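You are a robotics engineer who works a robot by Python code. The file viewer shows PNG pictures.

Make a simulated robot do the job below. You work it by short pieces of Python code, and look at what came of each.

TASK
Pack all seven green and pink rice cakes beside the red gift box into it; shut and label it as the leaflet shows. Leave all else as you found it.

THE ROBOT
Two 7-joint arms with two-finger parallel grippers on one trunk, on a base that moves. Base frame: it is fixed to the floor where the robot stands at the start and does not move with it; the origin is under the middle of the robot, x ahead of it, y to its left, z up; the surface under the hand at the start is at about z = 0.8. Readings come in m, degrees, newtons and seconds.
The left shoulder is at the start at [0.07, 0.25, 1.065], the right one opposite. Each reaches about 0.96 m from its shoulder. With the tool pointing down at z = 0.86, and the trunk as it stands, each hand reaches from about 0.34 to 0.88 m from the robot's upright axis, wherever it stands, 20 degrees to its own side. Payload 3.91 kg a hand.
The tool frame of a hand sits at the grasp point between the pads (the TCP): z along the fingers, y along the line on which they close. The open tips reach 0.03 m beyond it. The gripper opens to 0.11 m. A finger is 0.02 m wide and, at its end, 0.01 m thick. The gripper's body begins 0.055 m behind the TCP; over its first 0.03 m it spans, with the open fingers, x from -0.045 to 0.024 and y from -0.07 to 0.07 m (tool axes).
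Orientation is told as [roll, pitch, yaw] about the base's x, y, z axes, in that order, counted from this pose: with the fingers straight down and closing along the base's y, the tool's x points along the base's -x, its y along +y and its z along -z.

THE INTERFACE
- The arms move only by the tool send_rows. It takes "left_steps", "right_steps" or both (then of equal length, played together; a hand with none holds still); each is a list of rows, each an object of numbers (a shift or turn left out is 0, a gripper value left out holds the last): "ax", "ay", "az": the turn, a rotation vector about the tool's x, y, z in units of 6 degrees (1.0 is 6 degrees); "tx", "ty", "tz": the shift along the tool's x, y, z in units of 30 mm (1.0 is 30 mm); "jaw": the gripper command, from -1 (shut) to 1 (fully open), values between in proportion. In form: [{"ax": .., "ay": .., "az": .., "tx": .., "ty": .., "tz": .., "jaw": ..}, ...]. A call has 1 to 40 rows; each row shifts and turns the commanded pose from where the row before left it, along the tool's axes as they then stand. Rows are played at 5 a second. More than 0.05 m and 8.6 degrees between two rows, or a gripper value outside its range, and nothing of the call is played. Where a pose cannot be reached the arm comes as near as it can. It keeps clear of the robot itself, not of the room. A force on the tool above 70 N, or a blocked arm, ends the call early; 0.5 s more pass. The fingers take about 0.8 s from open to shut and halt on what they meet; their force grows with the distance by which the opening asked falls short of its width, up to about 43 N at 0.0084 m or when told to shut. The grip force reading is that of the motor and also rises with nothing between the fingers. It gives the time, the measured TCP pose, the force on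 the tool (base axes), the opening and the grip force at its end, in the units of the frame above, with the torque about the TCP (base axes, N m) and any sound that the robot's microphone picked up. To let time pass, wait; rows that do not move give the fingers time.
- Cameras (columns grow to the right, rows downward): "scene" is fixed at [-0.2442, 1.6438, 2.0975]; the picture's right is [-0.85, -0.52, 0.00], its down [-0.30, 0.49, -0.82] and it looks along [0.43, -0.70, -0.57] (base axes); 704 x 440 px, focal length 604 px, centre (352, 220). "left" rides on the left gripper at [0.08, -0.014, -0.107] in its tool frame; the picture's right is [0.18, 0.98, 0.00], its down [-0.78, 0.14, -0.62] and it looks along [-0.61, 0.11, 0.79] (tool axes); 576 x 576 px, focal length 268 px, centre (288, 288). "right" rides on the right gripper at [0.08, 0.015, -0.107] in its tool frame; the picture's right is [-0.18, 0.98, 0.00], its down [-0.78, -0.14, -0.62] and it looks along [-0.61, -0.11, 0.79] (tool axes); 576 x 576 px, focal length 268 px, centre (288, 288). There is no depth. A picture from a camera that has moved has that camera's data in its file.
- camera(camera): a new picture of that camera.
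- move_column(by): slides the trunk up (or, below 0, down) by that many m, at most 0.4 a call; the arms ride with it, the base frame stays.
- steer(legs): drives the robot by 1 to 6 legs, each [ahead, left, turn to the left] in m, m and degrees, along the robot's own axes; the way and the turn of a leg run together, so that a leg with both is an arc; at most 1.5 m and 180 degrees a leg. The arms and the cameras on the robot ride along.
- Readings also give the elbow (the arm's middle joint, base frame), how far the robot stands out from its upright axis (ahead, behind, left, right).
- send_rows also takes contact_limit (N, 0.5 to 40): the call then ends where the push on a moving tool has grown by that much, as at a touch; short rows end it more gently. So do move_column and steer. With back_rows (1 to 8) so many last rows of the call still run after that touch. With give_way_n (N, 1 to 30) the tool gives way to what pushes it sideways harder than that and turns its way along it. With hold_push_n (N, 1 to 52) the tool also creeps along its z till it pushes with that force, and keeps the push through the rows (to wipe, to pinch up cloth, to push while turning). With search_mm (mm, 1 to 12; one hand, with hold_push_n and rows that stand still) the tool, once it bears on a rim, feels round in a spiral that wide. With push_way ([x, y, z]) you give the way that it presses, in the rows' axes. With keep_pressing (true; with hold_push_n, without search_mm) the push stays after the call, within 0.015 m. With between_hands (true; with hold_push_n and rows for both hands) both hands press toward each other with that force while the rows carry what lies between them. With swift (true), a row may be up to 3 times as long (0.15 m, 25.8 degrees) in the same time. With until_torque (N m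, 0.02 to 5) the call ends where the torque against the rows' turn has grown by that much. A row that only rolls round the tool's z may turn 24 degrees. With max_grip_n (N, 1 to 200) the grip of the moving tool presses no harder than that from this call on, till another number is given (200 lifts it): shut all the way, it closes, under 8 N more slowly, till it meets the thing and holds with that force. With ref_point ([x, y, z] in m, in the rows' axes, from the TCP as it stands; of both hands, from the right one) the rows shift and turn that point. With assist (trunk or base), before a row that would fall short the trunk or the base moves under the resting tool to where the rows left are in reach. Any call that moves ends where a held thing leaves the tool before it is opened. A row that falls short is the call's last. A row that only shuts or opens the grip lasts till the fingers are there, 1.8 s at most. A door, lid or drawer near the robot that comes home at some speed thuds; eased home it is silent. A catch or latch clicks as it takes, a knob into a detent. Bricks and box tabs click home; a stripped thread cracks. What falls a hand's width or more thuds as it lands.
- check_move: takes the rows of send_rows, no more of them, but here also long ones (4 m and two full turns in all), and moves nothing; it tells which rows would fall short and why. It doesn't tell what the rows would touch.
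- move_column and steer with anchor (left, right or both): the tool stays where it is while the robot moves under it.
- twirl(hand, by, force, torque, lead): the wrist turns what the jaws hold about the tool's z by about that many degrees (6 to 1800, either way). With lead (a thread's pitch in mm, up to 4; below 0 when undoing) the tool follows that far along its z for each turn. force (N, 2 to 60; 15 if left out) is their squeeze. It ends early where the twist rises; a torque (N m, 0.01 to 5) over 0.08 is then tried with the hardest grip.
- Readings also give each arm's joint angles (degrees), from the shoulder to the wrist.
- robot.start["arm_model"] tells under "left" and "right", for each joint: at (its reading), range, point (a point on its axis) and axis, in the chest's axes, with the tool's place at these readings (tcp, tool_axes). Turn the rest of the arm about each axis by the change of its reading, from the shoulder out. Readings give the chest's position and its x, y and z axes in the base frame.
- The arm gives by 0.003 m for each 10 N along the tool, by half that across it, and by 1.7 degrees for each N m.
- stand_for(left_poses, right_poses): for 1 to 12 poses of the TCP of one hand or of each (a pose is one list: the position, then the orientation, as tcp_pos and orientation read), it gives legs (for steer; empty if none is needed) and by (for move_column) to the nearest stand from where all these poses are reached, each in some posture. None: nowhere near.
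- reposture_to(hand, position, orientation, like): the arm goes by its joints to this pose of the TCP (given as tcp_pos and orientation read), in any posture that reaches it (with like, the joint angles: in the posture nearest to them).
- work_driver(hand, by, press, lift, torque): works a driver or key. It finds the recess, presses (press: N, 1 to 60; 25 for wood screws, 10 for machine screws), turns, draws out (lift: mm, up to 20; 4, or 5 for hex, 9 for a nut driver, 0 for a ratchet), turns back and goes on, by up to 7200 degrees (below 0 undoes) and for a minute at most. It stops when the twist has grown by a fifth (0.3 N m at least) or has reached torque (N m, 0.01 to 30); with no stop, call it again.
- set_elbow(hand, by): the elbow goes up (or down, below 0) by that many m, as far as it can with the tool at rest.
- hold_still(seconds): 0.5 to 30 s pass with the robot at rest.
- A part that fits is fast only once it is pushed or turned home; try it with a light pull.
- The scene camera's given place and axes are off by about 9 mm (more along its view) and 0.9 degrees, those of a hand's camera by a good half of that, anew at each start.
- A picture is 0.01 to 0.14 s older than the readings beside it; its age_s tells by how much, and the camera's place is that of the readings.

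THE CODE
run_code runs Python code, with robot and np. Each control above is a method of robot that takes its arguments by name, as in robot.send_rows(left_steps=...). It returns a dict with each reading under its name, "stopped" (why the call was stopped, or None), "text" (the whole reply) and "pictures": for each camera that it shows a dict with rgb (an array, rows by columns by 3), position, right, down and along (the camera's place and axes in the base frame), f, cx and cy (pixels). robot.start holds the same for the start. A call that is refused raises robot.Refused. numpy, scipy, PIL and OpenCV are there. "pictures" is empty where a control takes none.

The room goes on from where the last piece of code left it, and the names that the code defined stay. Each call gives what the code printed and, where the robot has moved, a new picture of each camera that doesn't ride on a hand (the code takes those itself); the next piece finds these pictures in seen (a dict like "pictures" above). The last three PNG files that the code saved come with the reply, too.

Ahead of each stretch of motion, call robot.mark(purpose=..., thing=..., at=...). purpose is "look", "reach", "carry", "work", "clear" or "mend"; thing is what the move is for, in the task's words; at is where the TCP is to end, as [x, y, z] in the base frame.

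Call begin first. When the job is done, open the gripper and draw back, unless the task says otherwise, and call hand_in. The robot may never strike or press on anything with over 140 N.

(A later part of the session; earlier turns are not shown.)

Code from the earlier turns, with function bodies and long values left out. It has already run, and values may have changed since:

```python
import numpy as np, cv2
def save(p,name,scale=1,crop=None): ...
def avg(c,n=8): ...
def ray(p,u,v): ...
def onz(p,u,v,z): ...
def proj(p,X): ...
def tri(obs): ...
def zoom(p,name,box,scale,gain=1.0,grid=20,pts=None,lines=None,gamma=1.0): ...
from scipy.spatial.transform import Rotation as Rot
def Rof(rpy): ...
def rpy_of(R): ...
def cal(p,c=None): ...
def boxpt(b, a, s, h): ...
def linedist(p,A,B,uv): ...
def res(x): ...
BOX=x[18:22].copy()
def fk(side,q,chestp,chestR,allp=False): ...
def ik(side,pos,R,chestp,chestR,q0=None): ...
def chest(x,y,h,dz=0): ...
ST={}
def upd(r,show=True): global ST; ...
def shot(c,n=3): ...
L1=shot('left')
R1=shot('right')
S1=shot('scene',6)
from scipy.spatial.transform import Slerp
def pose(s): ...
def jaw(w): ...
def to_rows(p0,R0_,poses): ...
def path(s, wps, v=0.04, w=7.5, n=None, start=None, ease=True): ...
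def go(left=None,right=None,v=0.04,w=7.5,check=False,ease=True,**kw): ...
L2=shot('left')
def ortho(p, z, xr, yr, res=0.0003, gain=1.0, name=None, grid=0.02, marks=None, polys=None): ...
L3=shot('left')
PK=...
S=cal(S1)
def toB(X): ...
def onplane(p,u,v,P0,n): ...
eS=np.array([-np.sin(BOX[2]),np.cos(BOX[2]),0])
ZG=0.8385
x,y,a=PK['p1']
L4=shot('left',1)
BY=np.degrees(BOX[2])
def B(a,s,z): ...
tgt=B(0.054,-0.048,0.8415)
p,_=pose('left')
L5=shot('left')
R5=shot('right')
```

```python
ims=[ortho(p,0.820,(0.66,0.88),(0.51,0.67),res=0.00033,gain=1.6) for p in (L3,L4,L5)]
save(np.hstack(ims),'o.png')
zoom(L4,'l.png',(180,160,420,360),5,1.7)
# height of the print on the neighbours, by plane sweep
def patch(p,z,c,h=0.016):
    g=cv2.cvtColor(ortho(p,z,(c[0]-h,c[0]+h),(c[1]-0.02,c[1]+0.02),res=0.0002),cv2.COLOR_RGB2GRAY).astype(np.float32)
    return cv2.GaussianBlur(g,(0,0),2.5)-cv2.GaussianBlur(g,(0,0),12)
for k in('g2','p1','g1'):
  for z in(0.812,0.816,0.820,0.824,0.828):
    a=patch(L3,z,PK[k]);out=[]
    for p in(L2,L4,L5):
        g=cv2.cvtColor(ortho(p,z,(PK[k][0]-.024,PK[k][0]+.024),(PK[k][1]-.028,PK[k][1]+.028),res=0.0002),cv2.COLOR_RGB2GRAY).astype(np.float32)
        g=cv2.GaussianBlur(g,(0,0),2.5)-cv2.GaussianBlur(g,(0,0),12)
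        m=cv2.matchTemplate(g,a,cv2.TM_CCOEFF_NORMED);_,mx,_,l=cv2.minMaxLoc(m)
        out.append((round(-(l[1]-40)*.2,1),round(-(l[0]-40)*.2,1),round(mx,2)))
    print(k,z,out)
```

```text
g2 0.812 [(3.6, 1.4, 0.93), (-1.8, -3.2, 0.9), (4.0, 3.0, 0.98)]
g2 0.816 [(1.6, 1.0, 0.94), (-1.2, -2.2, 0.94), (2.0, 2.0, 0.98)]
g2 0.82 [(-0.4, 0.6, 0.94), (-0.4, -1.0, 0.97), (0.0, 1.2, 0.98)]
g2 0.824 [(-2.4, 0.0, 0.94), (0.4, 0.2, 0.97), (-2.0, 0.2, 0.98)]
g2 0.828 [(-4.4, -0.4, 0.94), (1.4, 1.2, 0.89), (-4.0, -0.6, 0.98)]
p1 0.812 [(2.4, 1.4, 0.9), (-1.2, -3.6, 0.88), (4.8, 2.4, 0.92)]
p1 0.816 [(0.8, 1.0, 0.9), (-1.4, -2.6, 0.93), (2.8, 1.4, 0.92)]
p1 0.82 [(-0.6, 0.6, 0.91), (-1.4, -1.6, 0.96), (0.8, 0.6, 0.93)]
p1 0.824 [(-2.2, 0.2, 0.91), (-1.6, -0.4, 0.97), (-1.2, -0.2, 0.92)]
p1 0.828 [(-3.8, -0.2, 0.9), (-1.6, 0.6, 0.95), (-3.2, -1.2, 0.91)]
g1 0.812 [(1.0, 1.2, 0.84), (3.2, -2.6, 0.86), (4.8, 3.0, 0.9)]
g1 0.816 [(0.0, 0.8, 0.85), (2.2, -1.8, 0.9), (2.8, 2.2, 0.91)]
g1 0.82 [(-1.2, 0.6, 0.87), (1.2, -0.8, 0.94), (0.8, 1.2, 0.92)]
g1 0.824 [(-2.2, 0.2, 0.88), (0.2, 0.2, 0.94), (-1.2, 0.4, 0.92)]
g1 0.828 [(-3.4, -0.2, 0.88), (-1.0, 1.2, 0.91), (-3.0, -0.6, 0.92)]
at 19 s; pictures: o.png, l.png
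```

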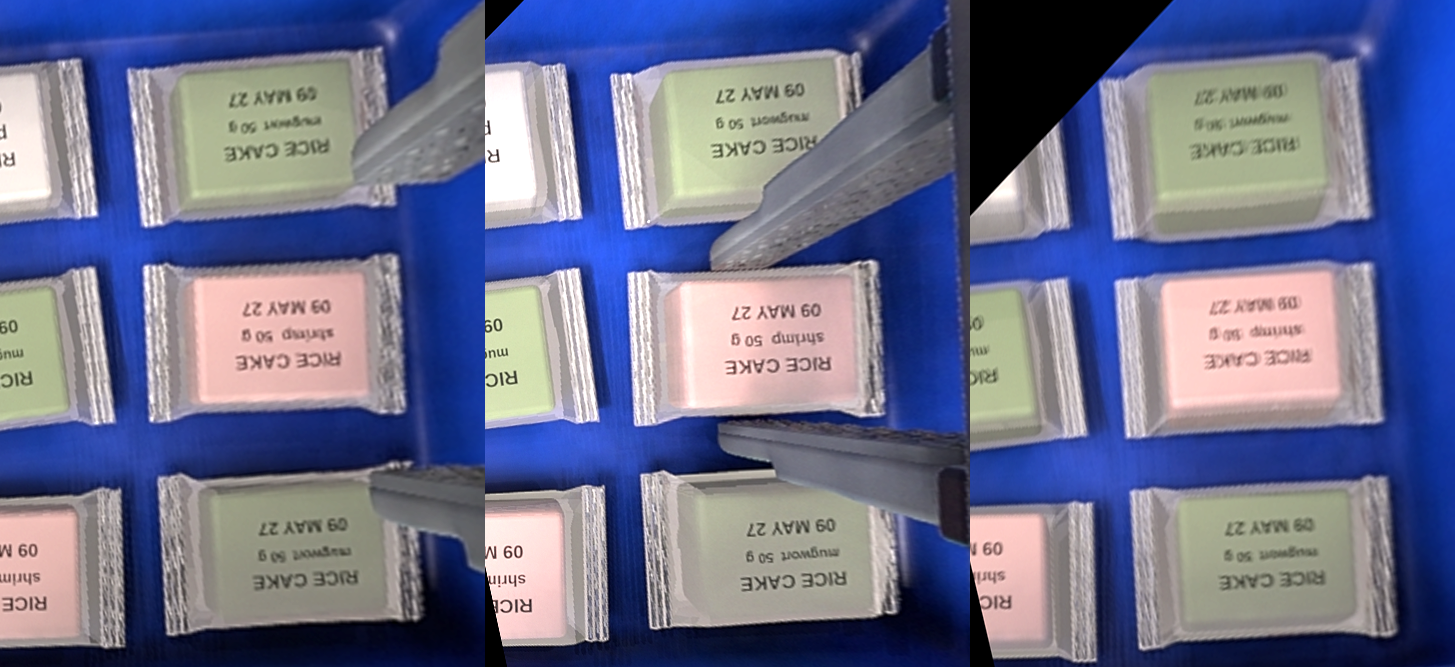

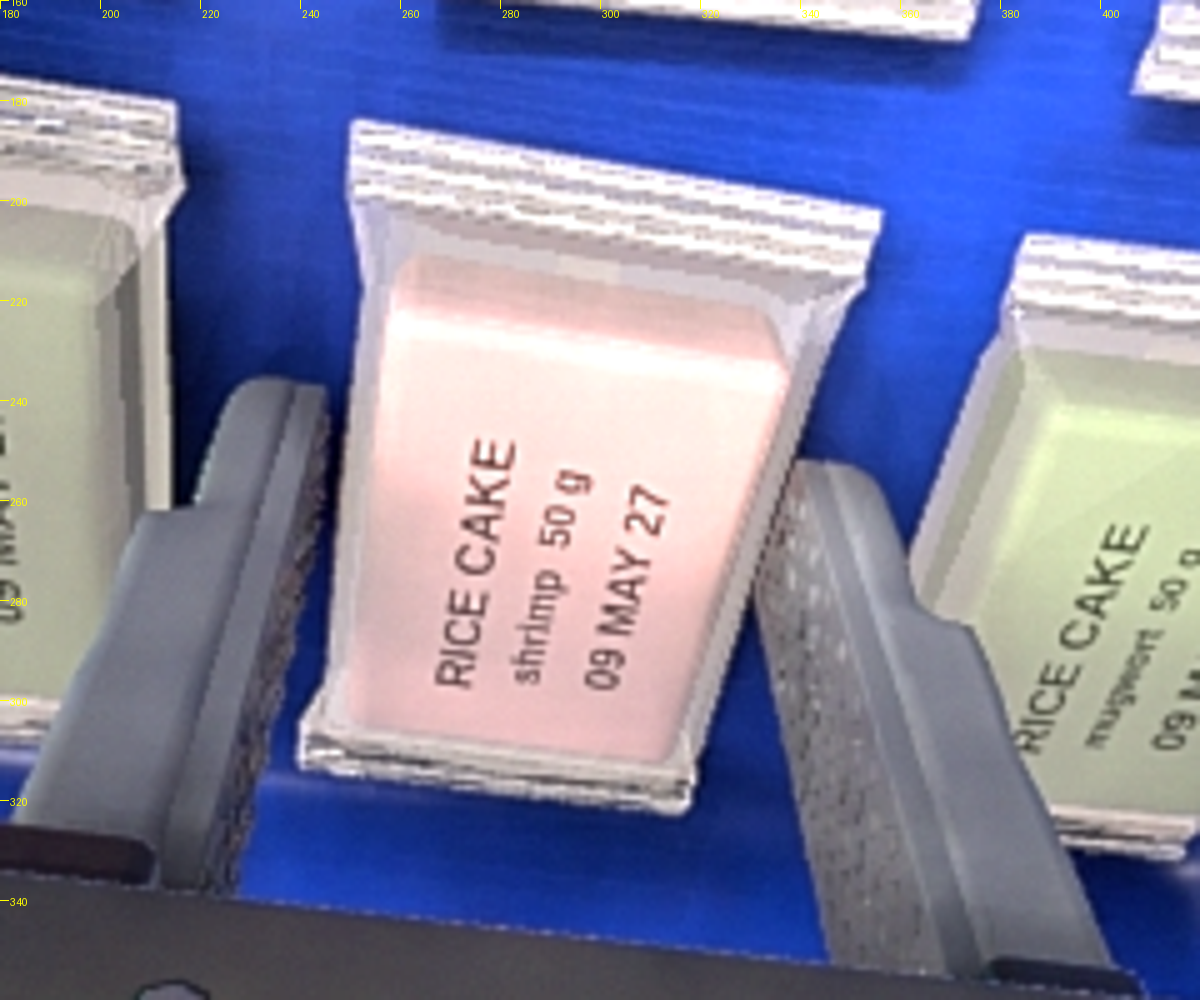

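```python
x,y,a=PK['p1']
robot.mark(purpose='mend',thing='pink rice cake',at=[x,y,0.835])
go(left=[((x-0.02,y-0.008,0.915),(0,0,a-90),0.061),((x,y,0.872),None,0.061,0.7)])
L6=shot('left',1)
ortho(L6,0.821,(0.66,0.88),(0.50,0.68),res=0.00022,gain=1.5,name='o.png',marks=[pose('left')[0]]);
```

```text
t 20.5 stopped: None
left [0.7699, 0.5765, 0.8722] [0.0, -0.1, -87.7] F [-0.9, -0.1, 0.6] T [-0.02, 0.01, 0.02] open 0.0614 grip 0.1
right [0.5836, -0.0017, 1.1112] [0.0, 0.2, 1.5] F [0.1, 0.5, -0.6] T [0.0, 0.01, 0.01] open 0.0352 grip 0.0
at 20 s; pictures: scene, o.png
```

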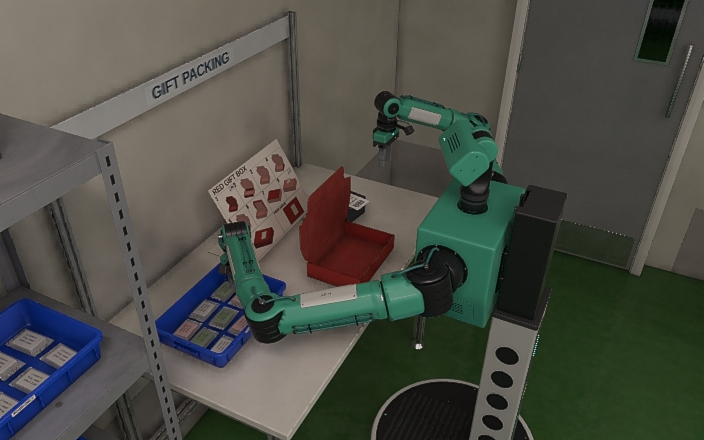

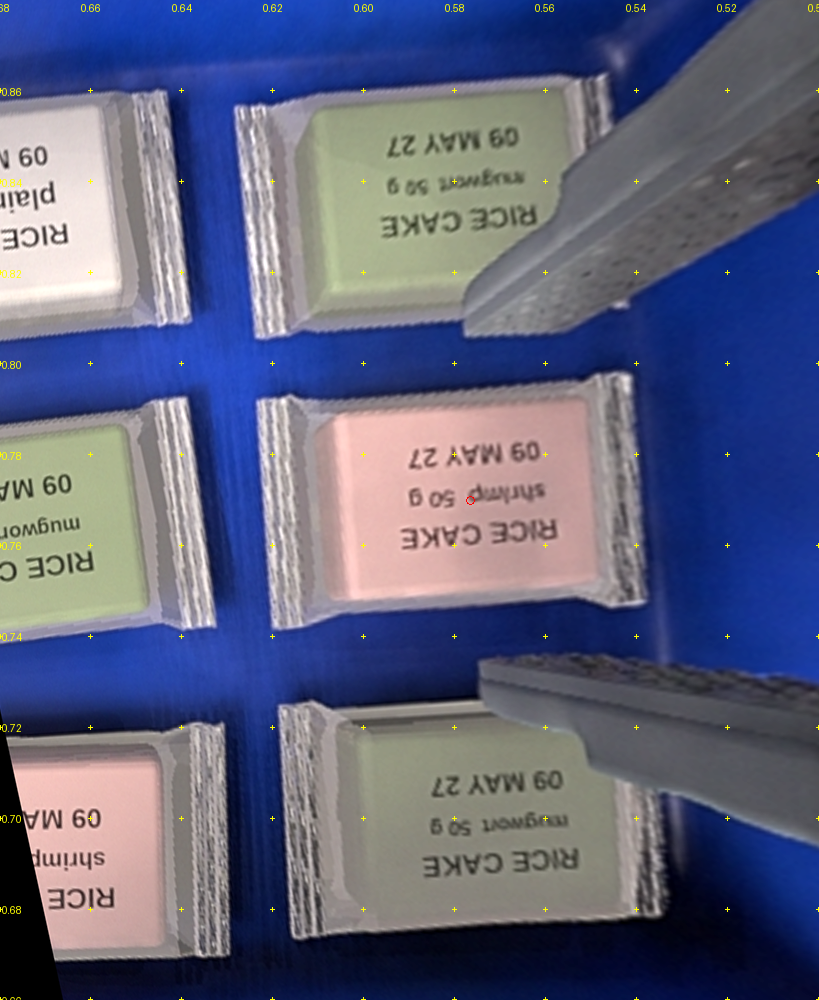

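```python
go(left=[((0.7695,0.577,0.843),(0,0,-86.8),None)],v=0.02)
r=upd(robot.send_rows(left_steps=[dict(tz=0.08)]*7,contact_limit=3))
print(r['text'][:300])
```

```text
t 21.4 stopped: None
left [0.7666, 0.5765, 0.8427] [-0.1, 0.1, -87.1] F [-0.2, 0.7, 0.1] T [-0.01, 0.01, 0.01] open 0.0614 grip 0.1
right [0.5835, -0.0018, 1.1114] [0.0, 0.2, 1.5] F [0.1, -0.3, 0.5] T [0.02, -0.01, -0.01] open 0.0352 grip 0.1
t 23.2 stopped: stopped in row 6 (left hand): the force on the tool changed by as much as was asked; the commanded pose now lies on the row's line, as far along as the tool got
left [0.7679, 0.576, 0.834] [0.0, 0.1, -87.1] F [-0.9, 0.0, 1.4] T [0.01, 0.0, 0.02] open 0.0609 grip 0.0
right [0.5837, -0.0018, 1.1111] [0.0, 0.2, 1.5] F [-1.2, -0.1, 0.2] T [0.02, 0.0, 0.02] open 0.0352 grip 0.1
time_s: 23.2
left_tcp_pos: [0.7679, 0.576, 0.834]
left_orientation: [0.0, 0.1, -87.1]
left_ft_force: [-0.9, 0.0, 1.4]
left_torque: [0.01, 0.0, 0.02]
left_opening: 0.0609
left_grasp_force: 0.0
left_joint angles: [75.3, 32.5, -81.8, 78.3, 77.7, -87.6, -46.1]
left_elbow: [0.4723, 0.8054, 1.0461]
right_
at 23 s; pictures: scene
```

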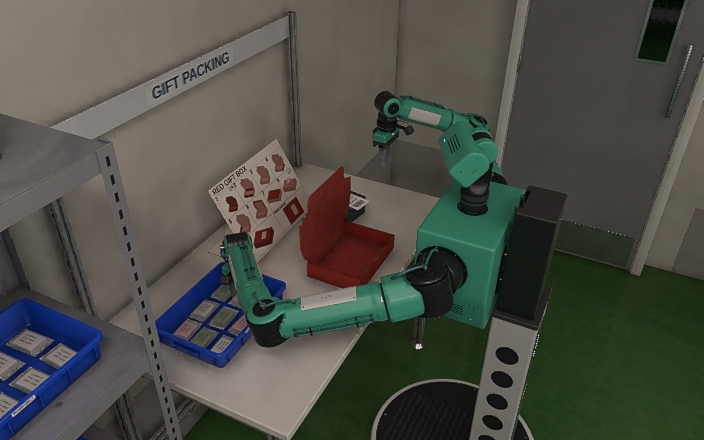

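```python
CMD={s:pose(s) for s in('left','right')}
def apply_rows(p,R,rows):
    for d in rows:
        p=p+R@np.array([d.get('tx',0),d.get('ty',0),d.get('tz',0)])*.03
        R=R@Rot.from_rotvec(np.radians(np.array([d.get('ax',0),d.get('ay',0),d.get('az',0)])*6)).as_matrix()
    return p,R
def send(show=True,**kw):
    r=upd(robot.send_rows(**kw),show)
    for s in('left','right'):
        if s+'_steps' in kw:
            CMD[s]=pose(s) if r['stopped'] else apply_rows(*CMD[s],kw[s+'_steps'])
            if np.linalg.norm(CMD[s][0]-pose(s)[0])>0.005: print('  !! off aim',s,pose(s)[0]-CMD[s][0])
    return r
def go(left=None,right=None,v=0.04,w=7.5,check=False,ease=True,show=True,**kw):
    a={};W=dict(left=left,right=right)
    for s in W:
        if W[s] is not None: a[s+'_steps']=path(s,W[s],v,w,ease=ease,start=CMD[s])
    if len(a)==2:
        n=max(len(x) for x in a.values())
        for s in W: a[s+'_steps']=path(s,W[s],v,w,n,ease=ease,start=CMD[s])
    if check:
        print(robot.check_move(**a)['text']);return
    return send(show,**a,**kw)
r=send(left_steps=[dict(tz=-0.025,jaw=-1),dict(),dict(),dict(),dict()],max_grip_n=12)
L7=shot('left',1);zoom(L7,'l.png',(180,160,420,360),4,1.5)
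```

```text
t 24.9 stopped: None
left [0.7675, 0.577, 0.834] [0.2, -0.1, -86.9] F [-0.2, 0.3, -0.1] T [0.0, -0.01, 0.0] open 0.0535 grip 11.8
right [0.5837, -0.0018, 1.1111] [0.0, 0.2, 1.5] F [-0.1, -0.8, 0.0] T [0.03, 0.03, 0.03] open 0.0352 grip 0.1
at 25 s; pictures: scene, l.png
```

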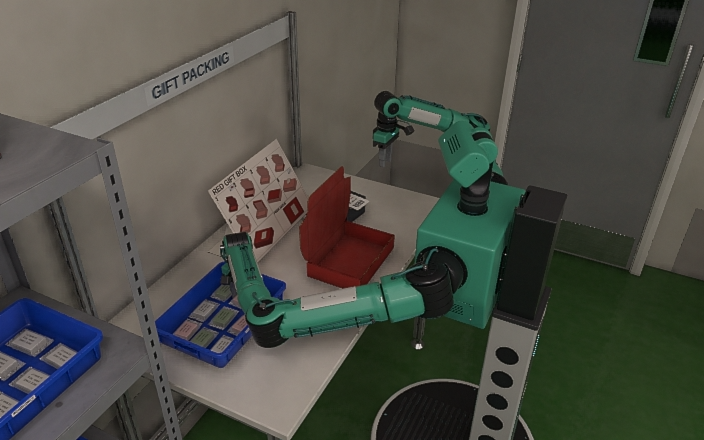

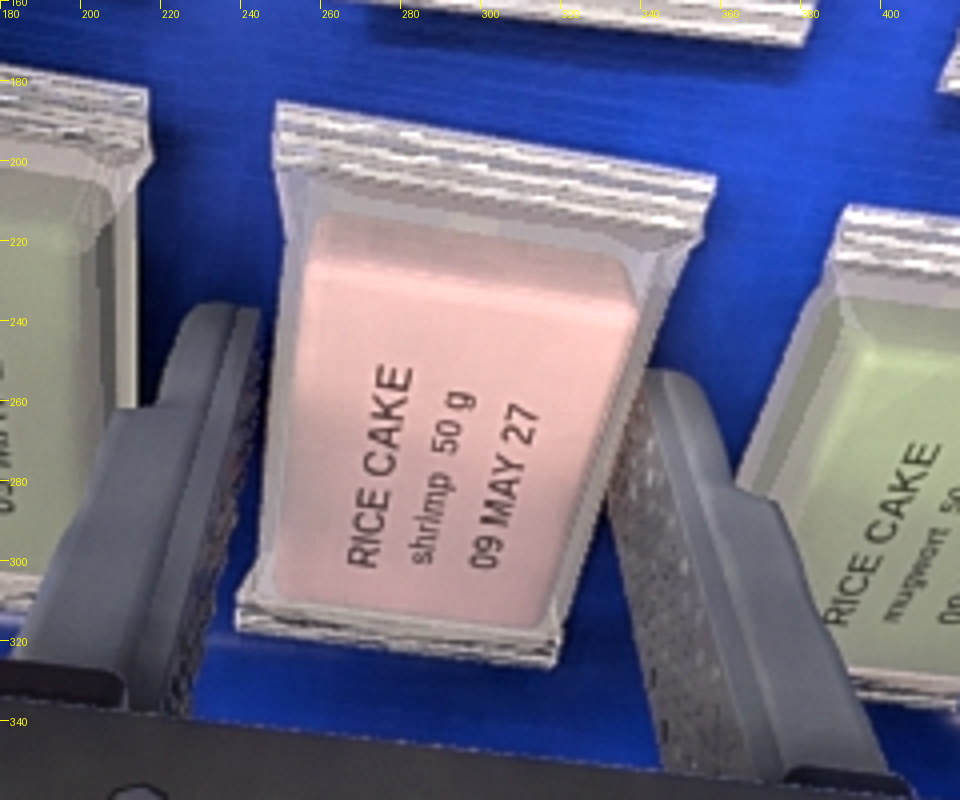

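```python
robot.mark(purpose='carry',thing='pink rice cake',at=list(map(float,B(0.054,-0.048,0.836))))
p,_=CMD['left']
r=go(left=[((p[0],p[1],0.85),None,None,0.3),((p[0],p[1],0.89),None,None,0.7),((p[0]-0.03,p[1]-0.008,0.925),None),((0.60,0.50,0.93),(0,0,BY-90)),((0.545,0.33,0.925),None),(B(0.054,-0.048,0.905),None)],
   right=[((0.584,-0.035,1.11),(0,0,BY),0.035)])
L8=shot('left',1);R8=shot('right');save(L8,'l.png',1.7);save(R8,'r.png',1.7)
```

```text
t 29.7 stopped: None
left [0.5379, 0.1749, 0.9052] [0.3, -0.2, -85.7] F [0.2, 0.5, -0.1] T [-0.01, 0.0, -0.02] open 0.0535 grip 12.0
right [0.583, -0.0352, 1.1103] [0.0, -0.2, 4.1] F [0.5, 0.0, -0.4] T [-0.03, 0.01, 0.0] open 0.0352 grip 0.0
at 30 s; pictures: scene, l.png, r.png
```

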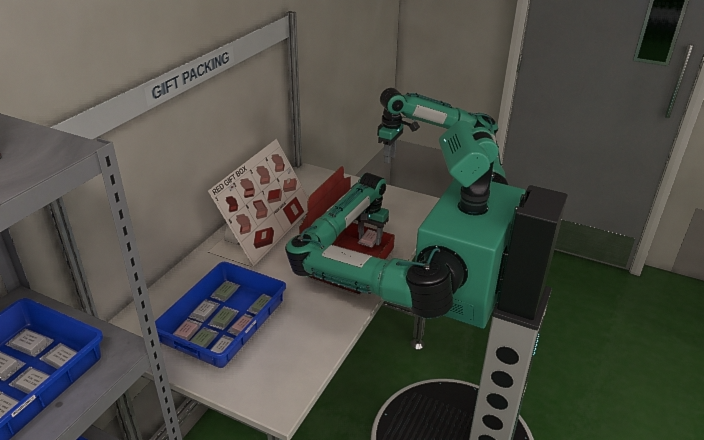

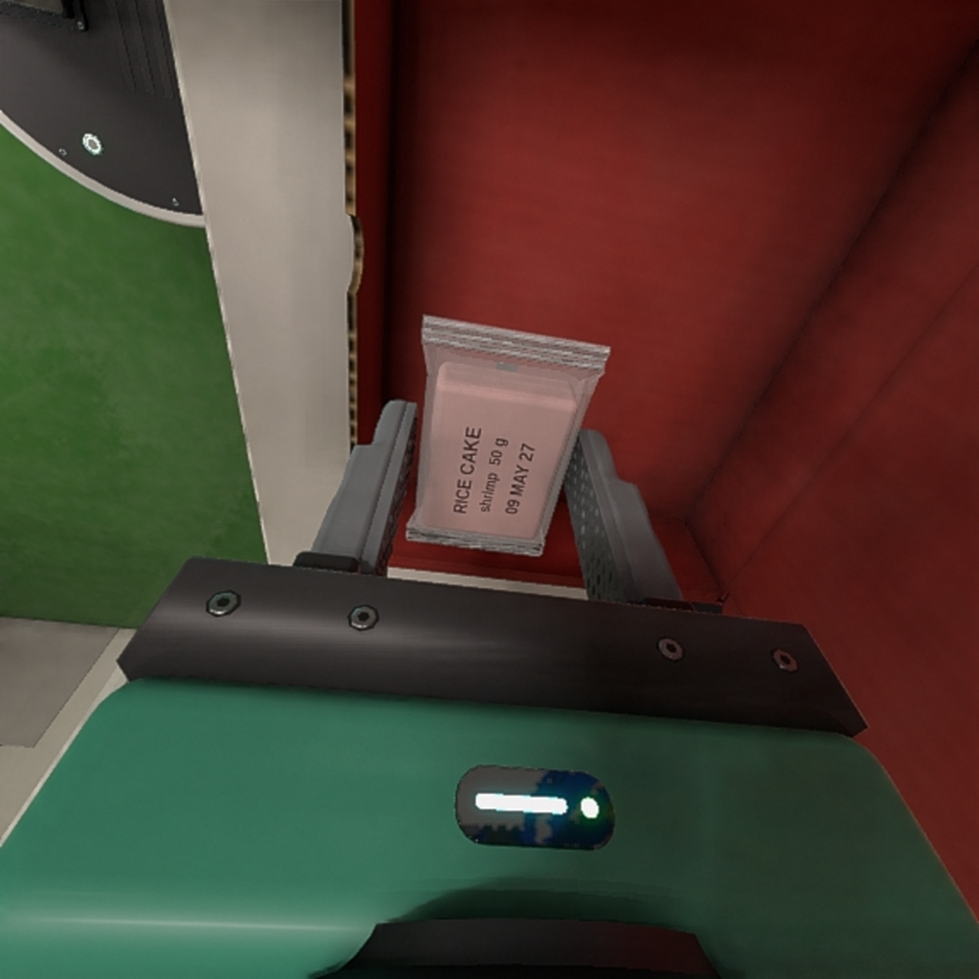

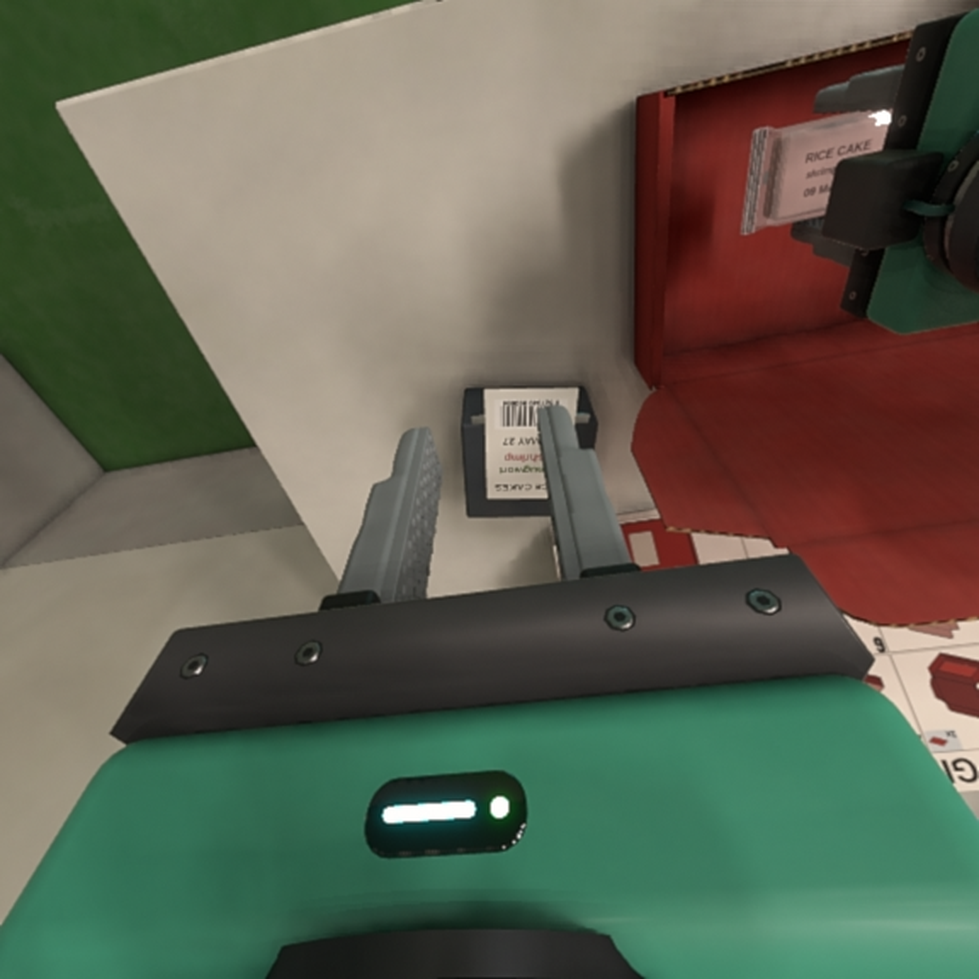

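```python
print(ST['left_elbow'])
Lc=cal(L8)
for n,(u,v),z in [('front top',(349,60),0.859),('front top',(353,440),0.859),('notch',(352,214),0.859),('notch',(352,291),0.859),('floor back',(690,522),0.804),('floor back',(930,105),0.804),('hinge end',(724,596),0.859)]:
    print(n,toB(onz(Lc,u/1.7,v/1.7,z)))
go(left=[(B(0.054,-0.048,0.842),None)],v=0.025)
r=send(left_steps=[dict(tz=0.08)]*5,contact_limit=2.5)
```

```text
[0.541, 0.5442, 1.0551]
front top [-0.001   0.0446  0.0574]
front top [-0.0005 -0.065   0.0574]
notch [-0.0005  0.0119  0.0574]
notch [-0.0006 -0.0093  0.0574]
floor back [ 0.1894 -0.1261  0.0024]
floor back [0.1847 0.0715 0.0024]
hinge end [ 0.1886 -0.1281  0.0574]
t 31.1 stopped: None
left [0.5404, 0.175, 0.8412] [0.3, -0.2, -85.7] F [0.0, 0.8, -0.7] T [-0.03, -0.01, 0.0] open 0.0535 grip 11.1
right [0.5829, -0.0347, 1.11] [0.0, -0.2, 4.1] F [-0.6, 0.0, -0.2] T [-0.02, -0.03, -0.01] open 0.0352 grip 0.0
t 32.7 stopped: stopped in row 5 (left hand): the force on the tool changed by as much as was asked; the commanded pose now lies on the row's line, as far along as the tool got
left [0.5395, 0.1747, 0.8338] [0.3, -0.2, -85.7] F [0.5, 0.4, 0.5] T [0.0, -0.01, 0.02] open 0.0535 grip 11.6
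right [0.583, -0.0348, 1.1099] [0.1, -0.2, 4.1] F [-0.5, -0.1, -0.1] T [0.02, 0.0, 0.02] open 0.0352 grip 0.1
at 33 s; pictures: scene
```

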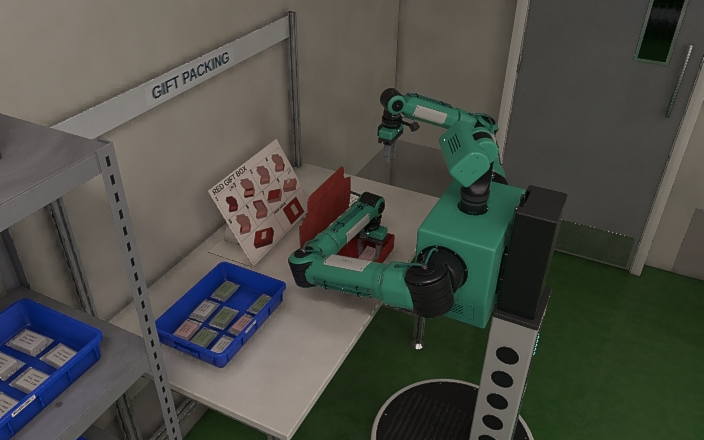

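```python
def line_tri(obs):
    # obs: list of (pic,(u1,v1),(u2,v2)); planes through camera and image line -> 3D line
    Ns=[];ds=[]
    for p,a,b in obs:
        o,d1=ray(p,*a);_,d2=ray(p,*b);n=np.cross(d1,d2);n/=np.linalg.norm(n);Ns.append(n);ds.append(n@o)
    return np.array(Ns),np.array(ds)
def at_y(N,d,y):
    s=np.linalg.lstsq(N[:,[0,2]],d-N[:,1]*y,rcond=None)[0];return s, (N[:,[0,2]]@s+N[:,1]*y-d).round(4)
c1,c2,c3,c5=cal(L1),cal(L2),cal(L3),cal(L5)
zoom(L3,'l.png',(0,0,300,330),3.5,2.2,gamma=0.8)
zoom(L6,'l1.png',(0,0,576,400),2.2,2.2,gamma=0.8)
zoom(L2,'l2.png',(170,0,576,360),3,2.0,gamma=0.8)
# finger outline in the tool frame (near face x=+0.01), from L7
c7=cal(L7)
```

```text
at 33 s; pictures: l.png, l1.png, l2.png
```

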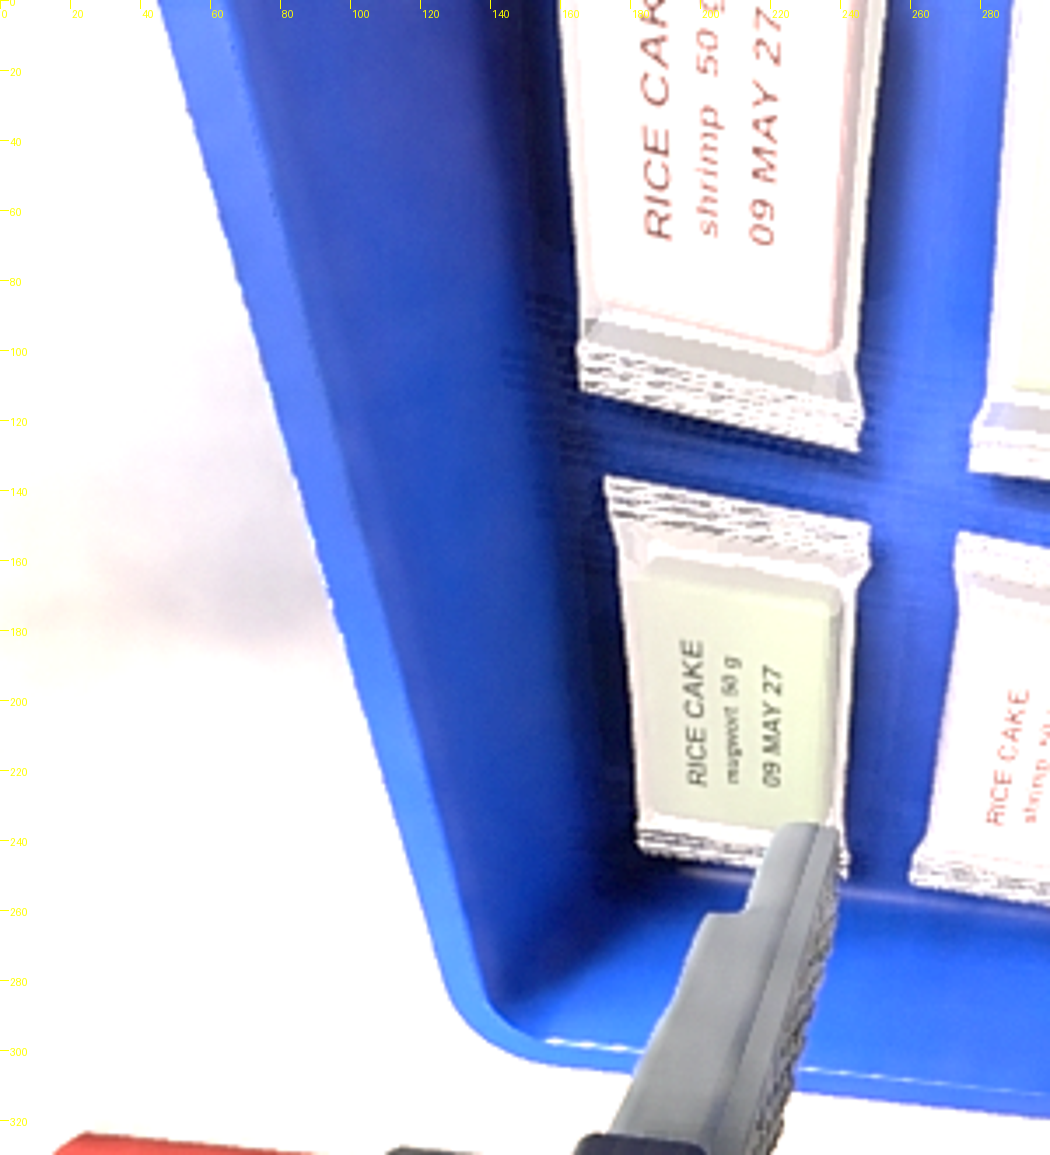

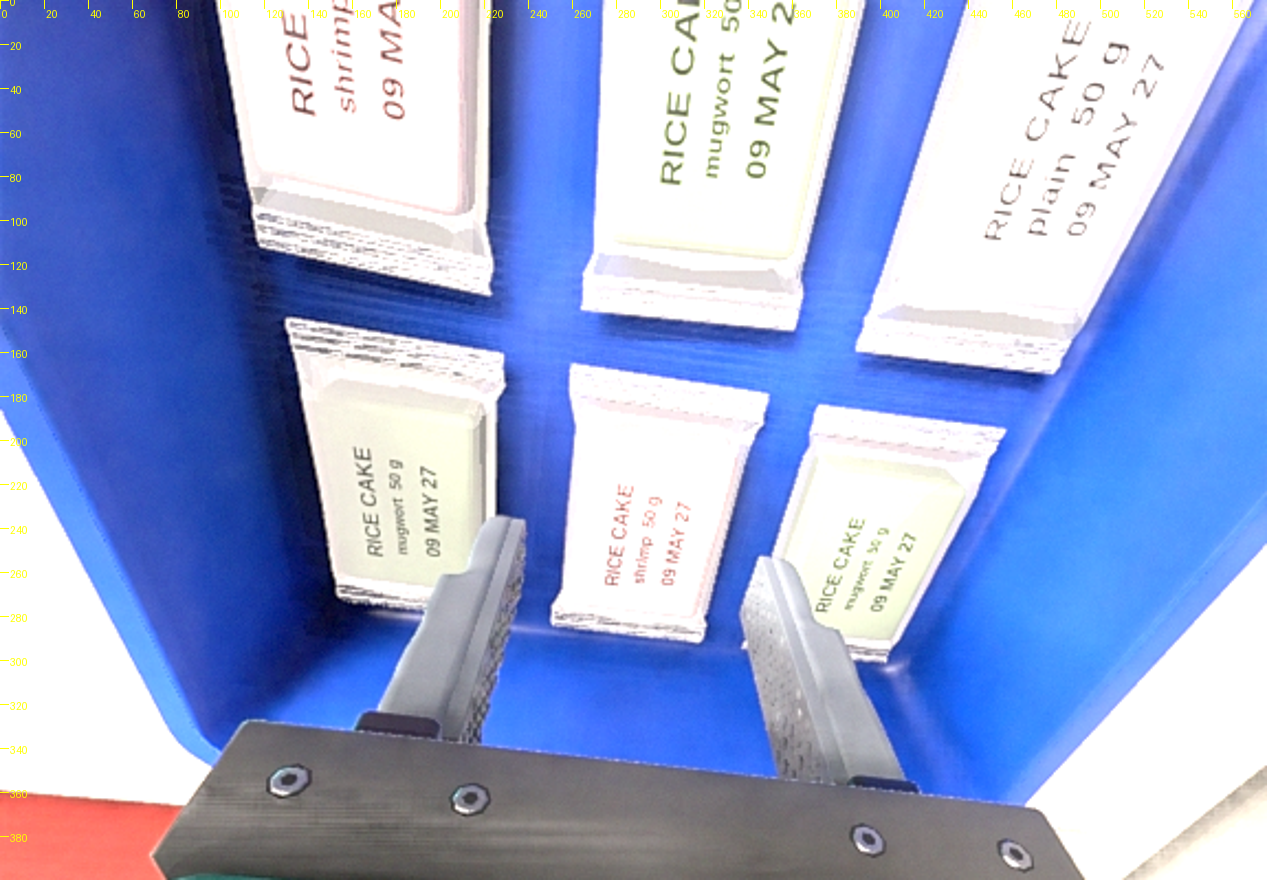

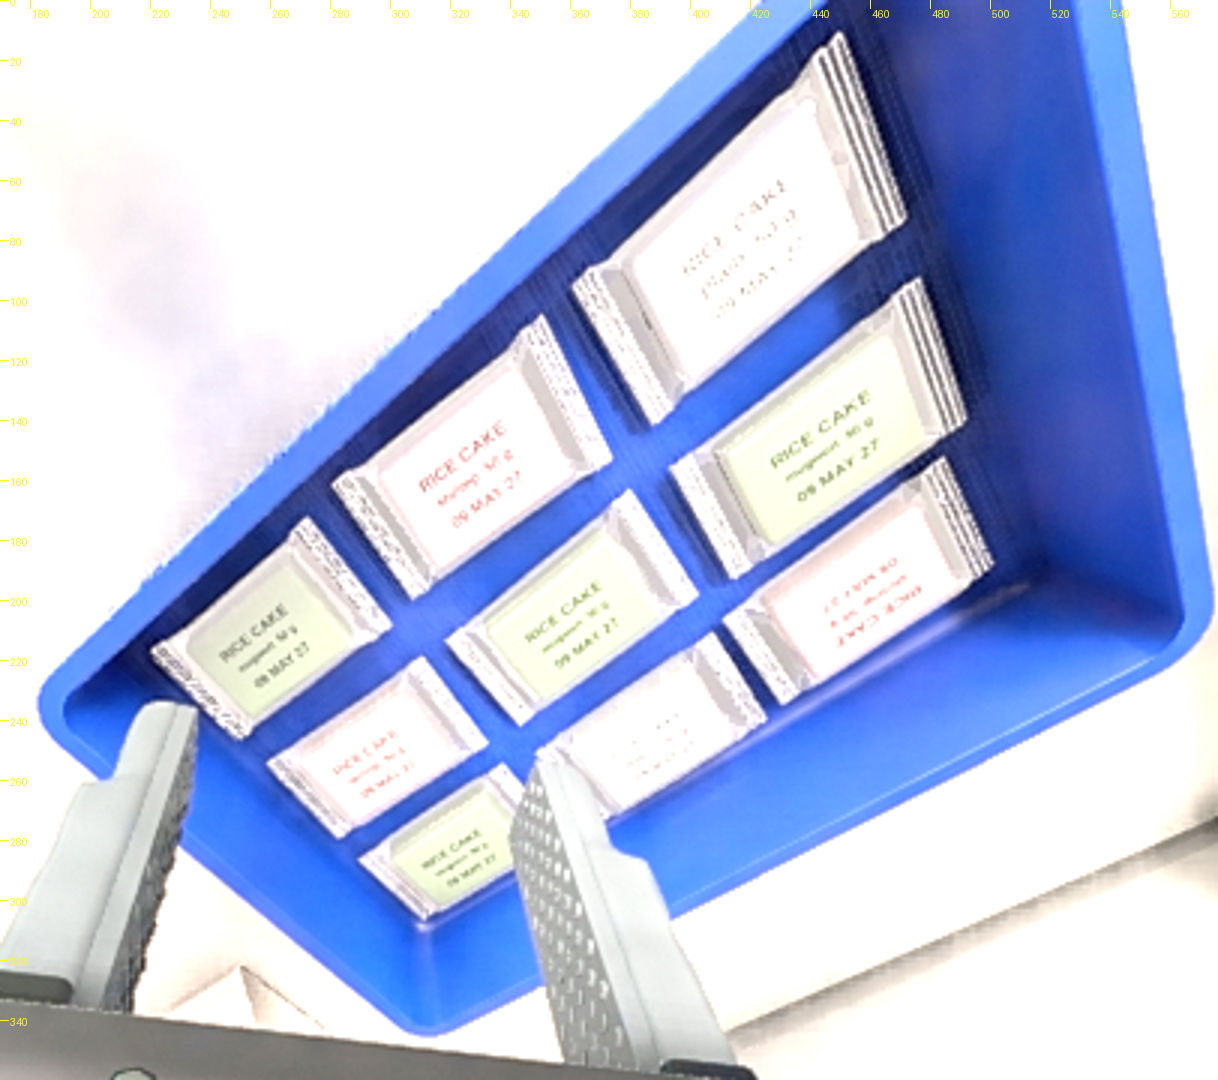

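```python
c6=cal(L6)
f2=lambda u,v:(170+u/3,v/3)
N,d=line_tri([(c3,(160/3.5,0),(445/3.5,985/3.5)),(c2,f2(757,0),f2(50,678)),(c6,(0,410/2.2),(175/2.2,735/2.2))])
print('front outer',at_y(N,d,.573),at_y(N,d,.673))
N,d=line_tri([(c3,(230/3.5,0),(485/3.5,990/3.5)),(c2,f2(830,0),f2(75,688))])
print('front inner',at_y(N,d,.573),at_y(N,d,.673))
zr=at_y(N,d,.6)[0][1]
print('back inner',onz(c2,*f2(1150,655),zr),onz(c2,*f2(455,1012),zr),'back outer',onz(c2,*f2(1170,662),zr),onz(c2,*f2(460,1028),zr))
print('right inner',onz(c2,*f2(70,725),zr),onz(c2,*f2(400,1012),zr),'left inner',onz(c2,*f2(1078,0),zr),onz(c2,*f2(1183,600),zr))
print('floor back',onz(c2,*f2(1025,588),.806),onz(c2,*f2(770,725),.806),onz(c2,*f2(425,925),.806),onz(c6,893/2.2,668/2.2,.806),onz(c6,1060/2.2,385/2.2,.806))
print('floor front',onz(c3,565/3.5,600/3.5,.806),onz(c3,520/3.5,250/3.5,.806),onz(c3,600/3.5,880/3.5,.806))
print('floor right',onz(c6,500/2.2,627/2.2,.806),onz(c6,380/2.2,612/2.2,.806))
# finger
p7=np.array([0.7675,0.577,0.834]);R7=Rof([0.2,-0.1,-86.9])
for n,(u,v) in dict(tipin=(259,309),tipout=(195,308),steplo=(160,400),stephi=(117,410),mid=(62,540),top=(20,660),topin=(165,700),rtip=(655,370),rsteplo=(730,487),rstephi=(778,503),rtop=(880,765),rtopin=(745,775)).items():
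    X=onplane(c7,180+u/4,160+v/4,p7+R7@[.01,0,0],R7[:,0]);print(n,R7.T@(X-p7))
```

```text
front outer (array([0.6425, 0.8647]), array([-0.0002,  0.0001,  0.0002])) (array([0.6345, 0.8661]), array([ 0.0004, -0.0001, -0.0003]))
front inner (array([0.6513, 0.8655]), array([ 0., -0.])) (array([0.6439, 0.8671]), array([ 0., -0.]))
back inner [0.8658 0.8404 0.866 ] [0.8853 0.5428 0.866 ] back outer [0.873 0.846 0.866] [0.8971 0.5387 0.866 ]
right inner [0.6644 0.5066 0.866 ] [0.8695 0.5205 0.866 ] left inner [0.6687 0.8387 0.866 ] [0.8492 0.8511 0.866 ]
floor back [0.8597 0.8369 0.806 ] [0.8622 0.7313 0.806 ] [0.876  0.5362 0.806 ] [0.8789 0.5337 0.806 ] [0.8742 0.6397 0.806 ]
floor front [0.6559 0.5841 0.806 ] [0.6518 0.6467 0.806 ] [0.6606 0.5099 0.806 ]
floor right [0.7288 0.5213 0.806 ] [0.6861 0.5189 0.806 ]
tipin [ 0.01   -0.0294  0.0317]
tipout [ 0.01   -0.038   0.0291]
steplo [ 0.01   -0.038   0.0051]
stephi [ 0.01   -0.0424  0.0016]
mid [ 0.01   -0.0424 -0.0227]
top [ 0.01   -0.0416 -0.0393]
topin [ 0.01   -0.0283 -0.042 ]
rtip [0.01   0.0292 0.0319]
rsteplo [0.01   0.0345 0.0041]
rstephi [0.01   0.0405 0.0021]
rtop [ 0.01    0.0397 -0.0397]
rtopin [ 0.01    0.0253 -0.0429]
at 33 s; pictures: none, as the robot has not moved
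```

```python
def Rtilt(yaw,tilt):
    # lean the wrist toward the camera side by tilt degrees
    return Rof([0,0,yaw])@Rot.from_euler('y',-tilt,degrees=True).as_matrix()
Rt=Rtilt(0,10);print('check tool z',Rt[:,2])
def tcp_for(c,R,ztip): return np.array([c[0],c[1],ztip])-R[:,2]*0.03
def release(w=0.061): 
    return send(False,left_steps=[dict(jaw=jaw(w))])
def to_tray(k,tilt,dx=0,w=0.060,zh=0.875):
    x,y,a=PK[k];R=Rtilt(a-90,tilt);p,Rn=CMD['left']
    g=tcp_for((x+dx,y),R,0.805+0.01*np.sin(np.radians(tilt)))
    robot.mark(purpose='reach',thing=('pink' if k[0]=='p' else 'green')+' rice cake',at=list(map(float,g)))
    Rm=Slerp([0,1],Rot.from_matrix([Rn,R]))
    wp=[((p[0],p[1],p[2]+0.03),None,None,0.6),((p[0]-0.005,p[1]+0.01,0.915),None)]
    if p[1]<0.27: wp.append(((min(p[0],0.575),0.33,0.93),Rm(0.25).as_matrix()))
    wp+=[((0.595,0.49,0.935),Rm(0.65).as_matrix(),w),((g[0]-0.012,g[1]-0.008,0.925),R),((g[0],g[1],zh+0.03),R,None,0.6)]
    go(left=wp)
    L=shot('left',1);tp,Rr=pose('left');tip=tp+Rr[:,2]*.03
    ex=np.array([np.cos(np.radians(a)),np.sin(np.radians(a))]);ey=np.array([-ex[1],ex[0]])
    polys=[[tip[:2]+ex*sg*(w/2+e)+ey*f for e,f in((0,-.01),(0,.01),(.01,.01),(.01,-.01))] for sg in(-1,1)]
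    polys.append([np.array([x,y])+ex*e+ey*f for e,f in((-.021,-.029),(-.021,.029),(.021,.029),(.021,-.029))])
    ortho(L,0.821,(x-.08,x+.08),(y-.08,y+.09),res=0.0002,gain=1.5,name='o.png',polys=polys)
    return L,g,R
robot.mark(purpose='clear',thing='pink rice cake',at=[0.54,0.18,0.915])
release()
L9,g,R=to_tray('p2',0,dx=0.0005,w=0.060)
```

```text
check tool z [ 0.1736  0.     -0.9848]
t 37.7 stopped: None
left [0.6901, 0.6725, 0.9058] [-0.2, 0.1, -88.8] F [-0.2, 0.1, 0.3] T [-0.02, 0.04, 0.02] open 0.0616 grip 0.0
right [0.5824, -0.0351, 1.1096] [0.0, -0.2, 4.1] F [1.0, -0.1, -0.5] T [-0.01, 0.01, 0.01] open 0.0352 grip 0.1
at 38 s; pictures: scene, o.png
```

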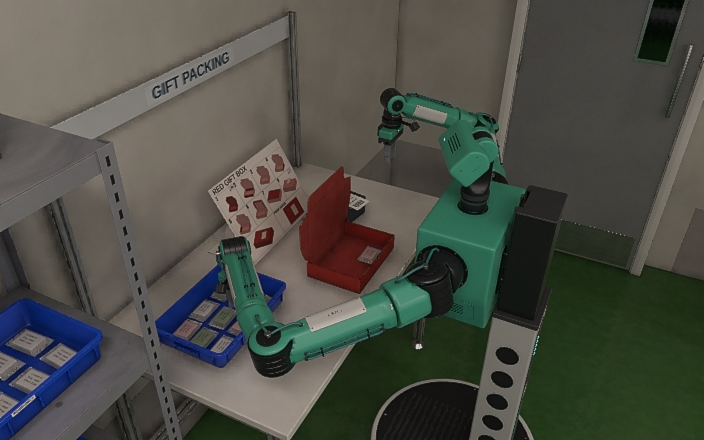

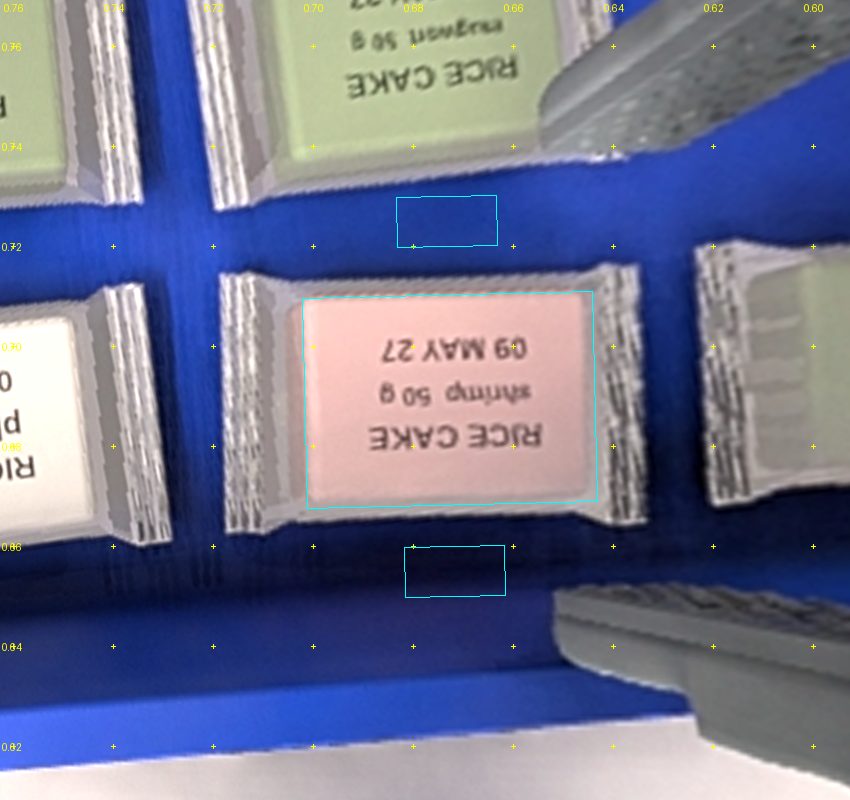

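```python
def descend(g,R,zs=0.022,over=0.0015,lim=4):
    go(left=[((g[0],g[1],g[2]+zs),R)],v=0.022,show=False)
    p,Rc=CMD['left'];n=5
    m=pose('left')[0];err=np.clip((m-p)[:2],-.002,.002)*0.6
    tg=np.array([g[0]-err[0],g[1]-err[1],g[2]-over])
    rows=to_rows(p,Rc,[(p+(tg-p)*(i+1)/n,Rc,None) for i in range(n)])
    return send(left_steps=rows,contact_limit=lim)
def grip(): return send(left_steps=[dict(jaw=-1),dict(),dict()],max_grip_n=12)
r=descend(g+[0.001,0,0],R,over=0.001)
if pose('left')[0][2]<g[2]+0.002: grip()
```

```text
!! off aim left [ 0.0008 -0.0013  0.0103]
t 40.2 stopped: stopped in row 2 (left hand): the force on the tool changed by as much as was asked; the commanded pose now lies on the row's line, as far along as the tool got
left [0.692, 0.6723, 0.8679] [-1.1, -0.3, -88.9] F [0.3, 0.2, -0.4] T [0.06, 0.02, 0.04] open 0.0614 grip 0.0
right [0.5803, -0.0341, 1.11] [0.0, -0.2, 4.1] F [0.1, -0.6, -0.1] T [0.02, -0.03, -0.03] open 0.0352 grip 0.1
at 40 s; pictures: scene
```

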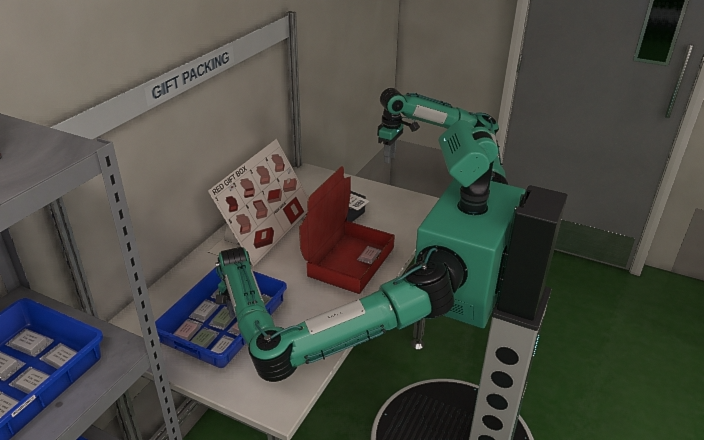

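```python
L10=shot('left',2);zoom(L10,'l.png',(60,60,460,400),3,1.8,gamma=0.9)
print(robot.start['arm_model']['left']['tcp'], ST['left_elbow'])
c10=cal(L10)
```

```text
[0.4142, 0.3804, -0.0841] [0.3941, 0.8919, 1.0584]
at 40 s; pictures: l.png
```

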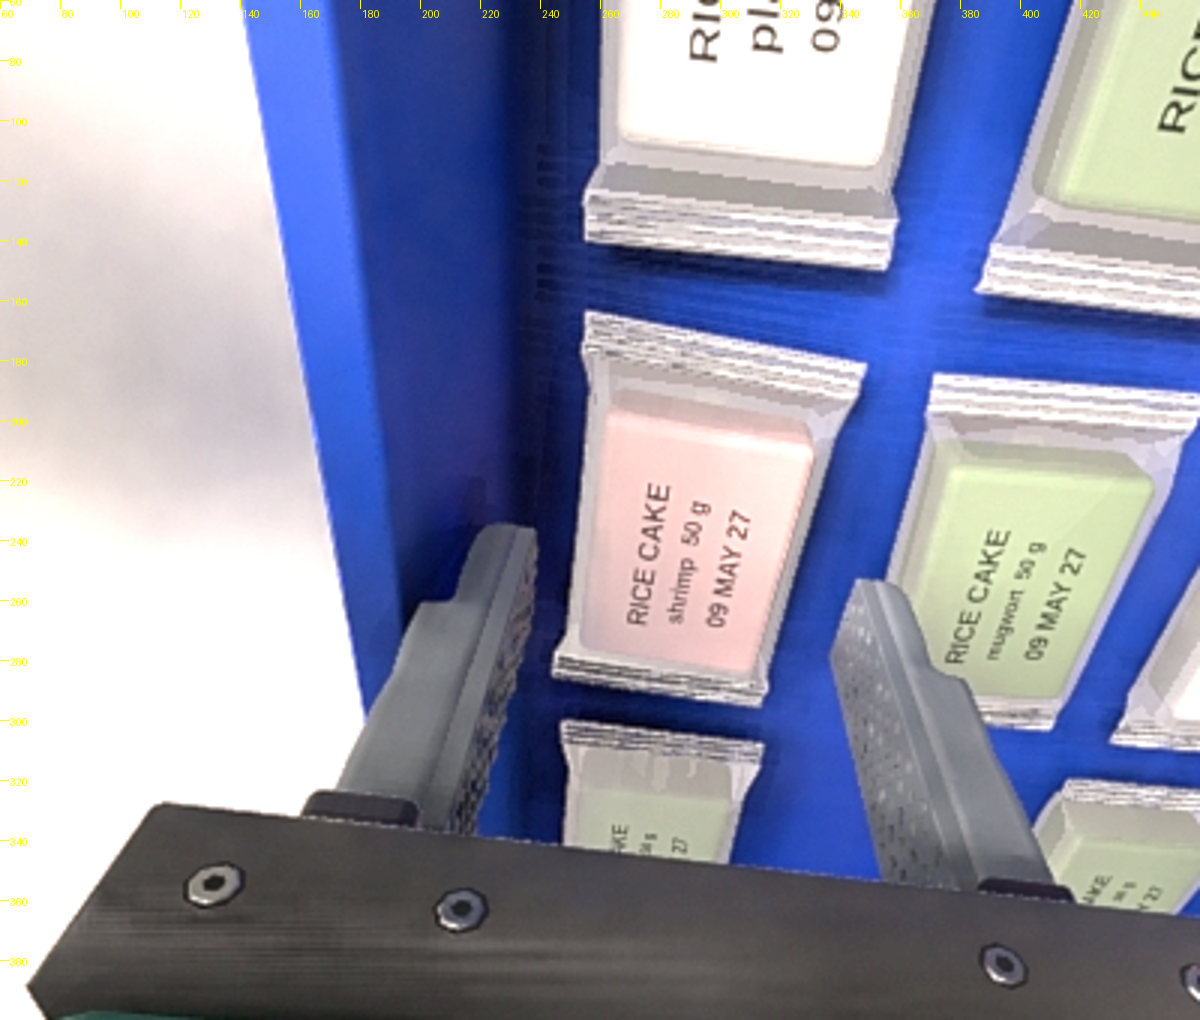

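```python
robot.mark(purpose='reach',thing='pink rice cake',at=[0.691,0.6728,0.8345])
def creep(s,tg,R=None,n=4,j=None,**kw):
    p,Rc=CMD[s];R=Rc if R is None else R;sl=Slerp([0,1],Rot.from_matrix([Rc,R]))
    rows=to_rows(p,Rc,[(p+(np.array(tg)-p)*(i+1)/n,sl((i+1)/n).as_matrix(),None if j is None else jaw(j)) for i in range(n)])
    return send(**{s+'_steps':rows},**kw)
creep('left',(0.6955,0.6728,0.870),R,2,0.057)
r=creep('left',(0.6955,0.6728,0.8555),R,4,contact_limit=3)
if not r['stopped']: r=creep('left',(0.691,0.6728,0.8545),R,5,contact_limit=2)
```

```text
t 41.3 stopped: None
left [0.6939, 0.6721, 0.8696] [0.8, 0.4, -88.4] F [-0.2, 1.2, -0.4] T [-0.03, -0.03, 0.01] open 0.0566 grip 0.0
right [0.5828, -0.0336, 1.11] [0.0, -0.2, 4.1] F [-0.1, -0.1, -0.3] T [0.0, 0.04, -0.02] open 0.0352 grip 0.2
t 42.4 stopped: None
left [0.6954, 0.6713, 0.8546] [0.8, 0.3, -88.4] F [-1.0, 0.0, -0.6] T [0.0, -0.02, -0.01] open 0.0566 grip 0.0
right [0.583, -0.0336, 1.1099] [0.0, -0.2, 4.1] F [0.5, -0.3, 0.2] T [0.0, 0.0, 0.01] open 0.0352 grip 0.1
t 43.7 stopped: None
left [0.6893, 0.673, 0.855] [0.8, 0.4, -88.4] F [0.4, -0.1, -0.4] T [-0.02, 0.02, -0.01] open 0.0566 grip 0.2
right [0.5829, -0.0336, 1.1099] [0.0, -0.2, 4.1] F [0.0, -0.3, 0.3] T [-0.01, 0.01, 0.01] open 0.0352 grip 0.1
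at 44 s; pictures: scene
```

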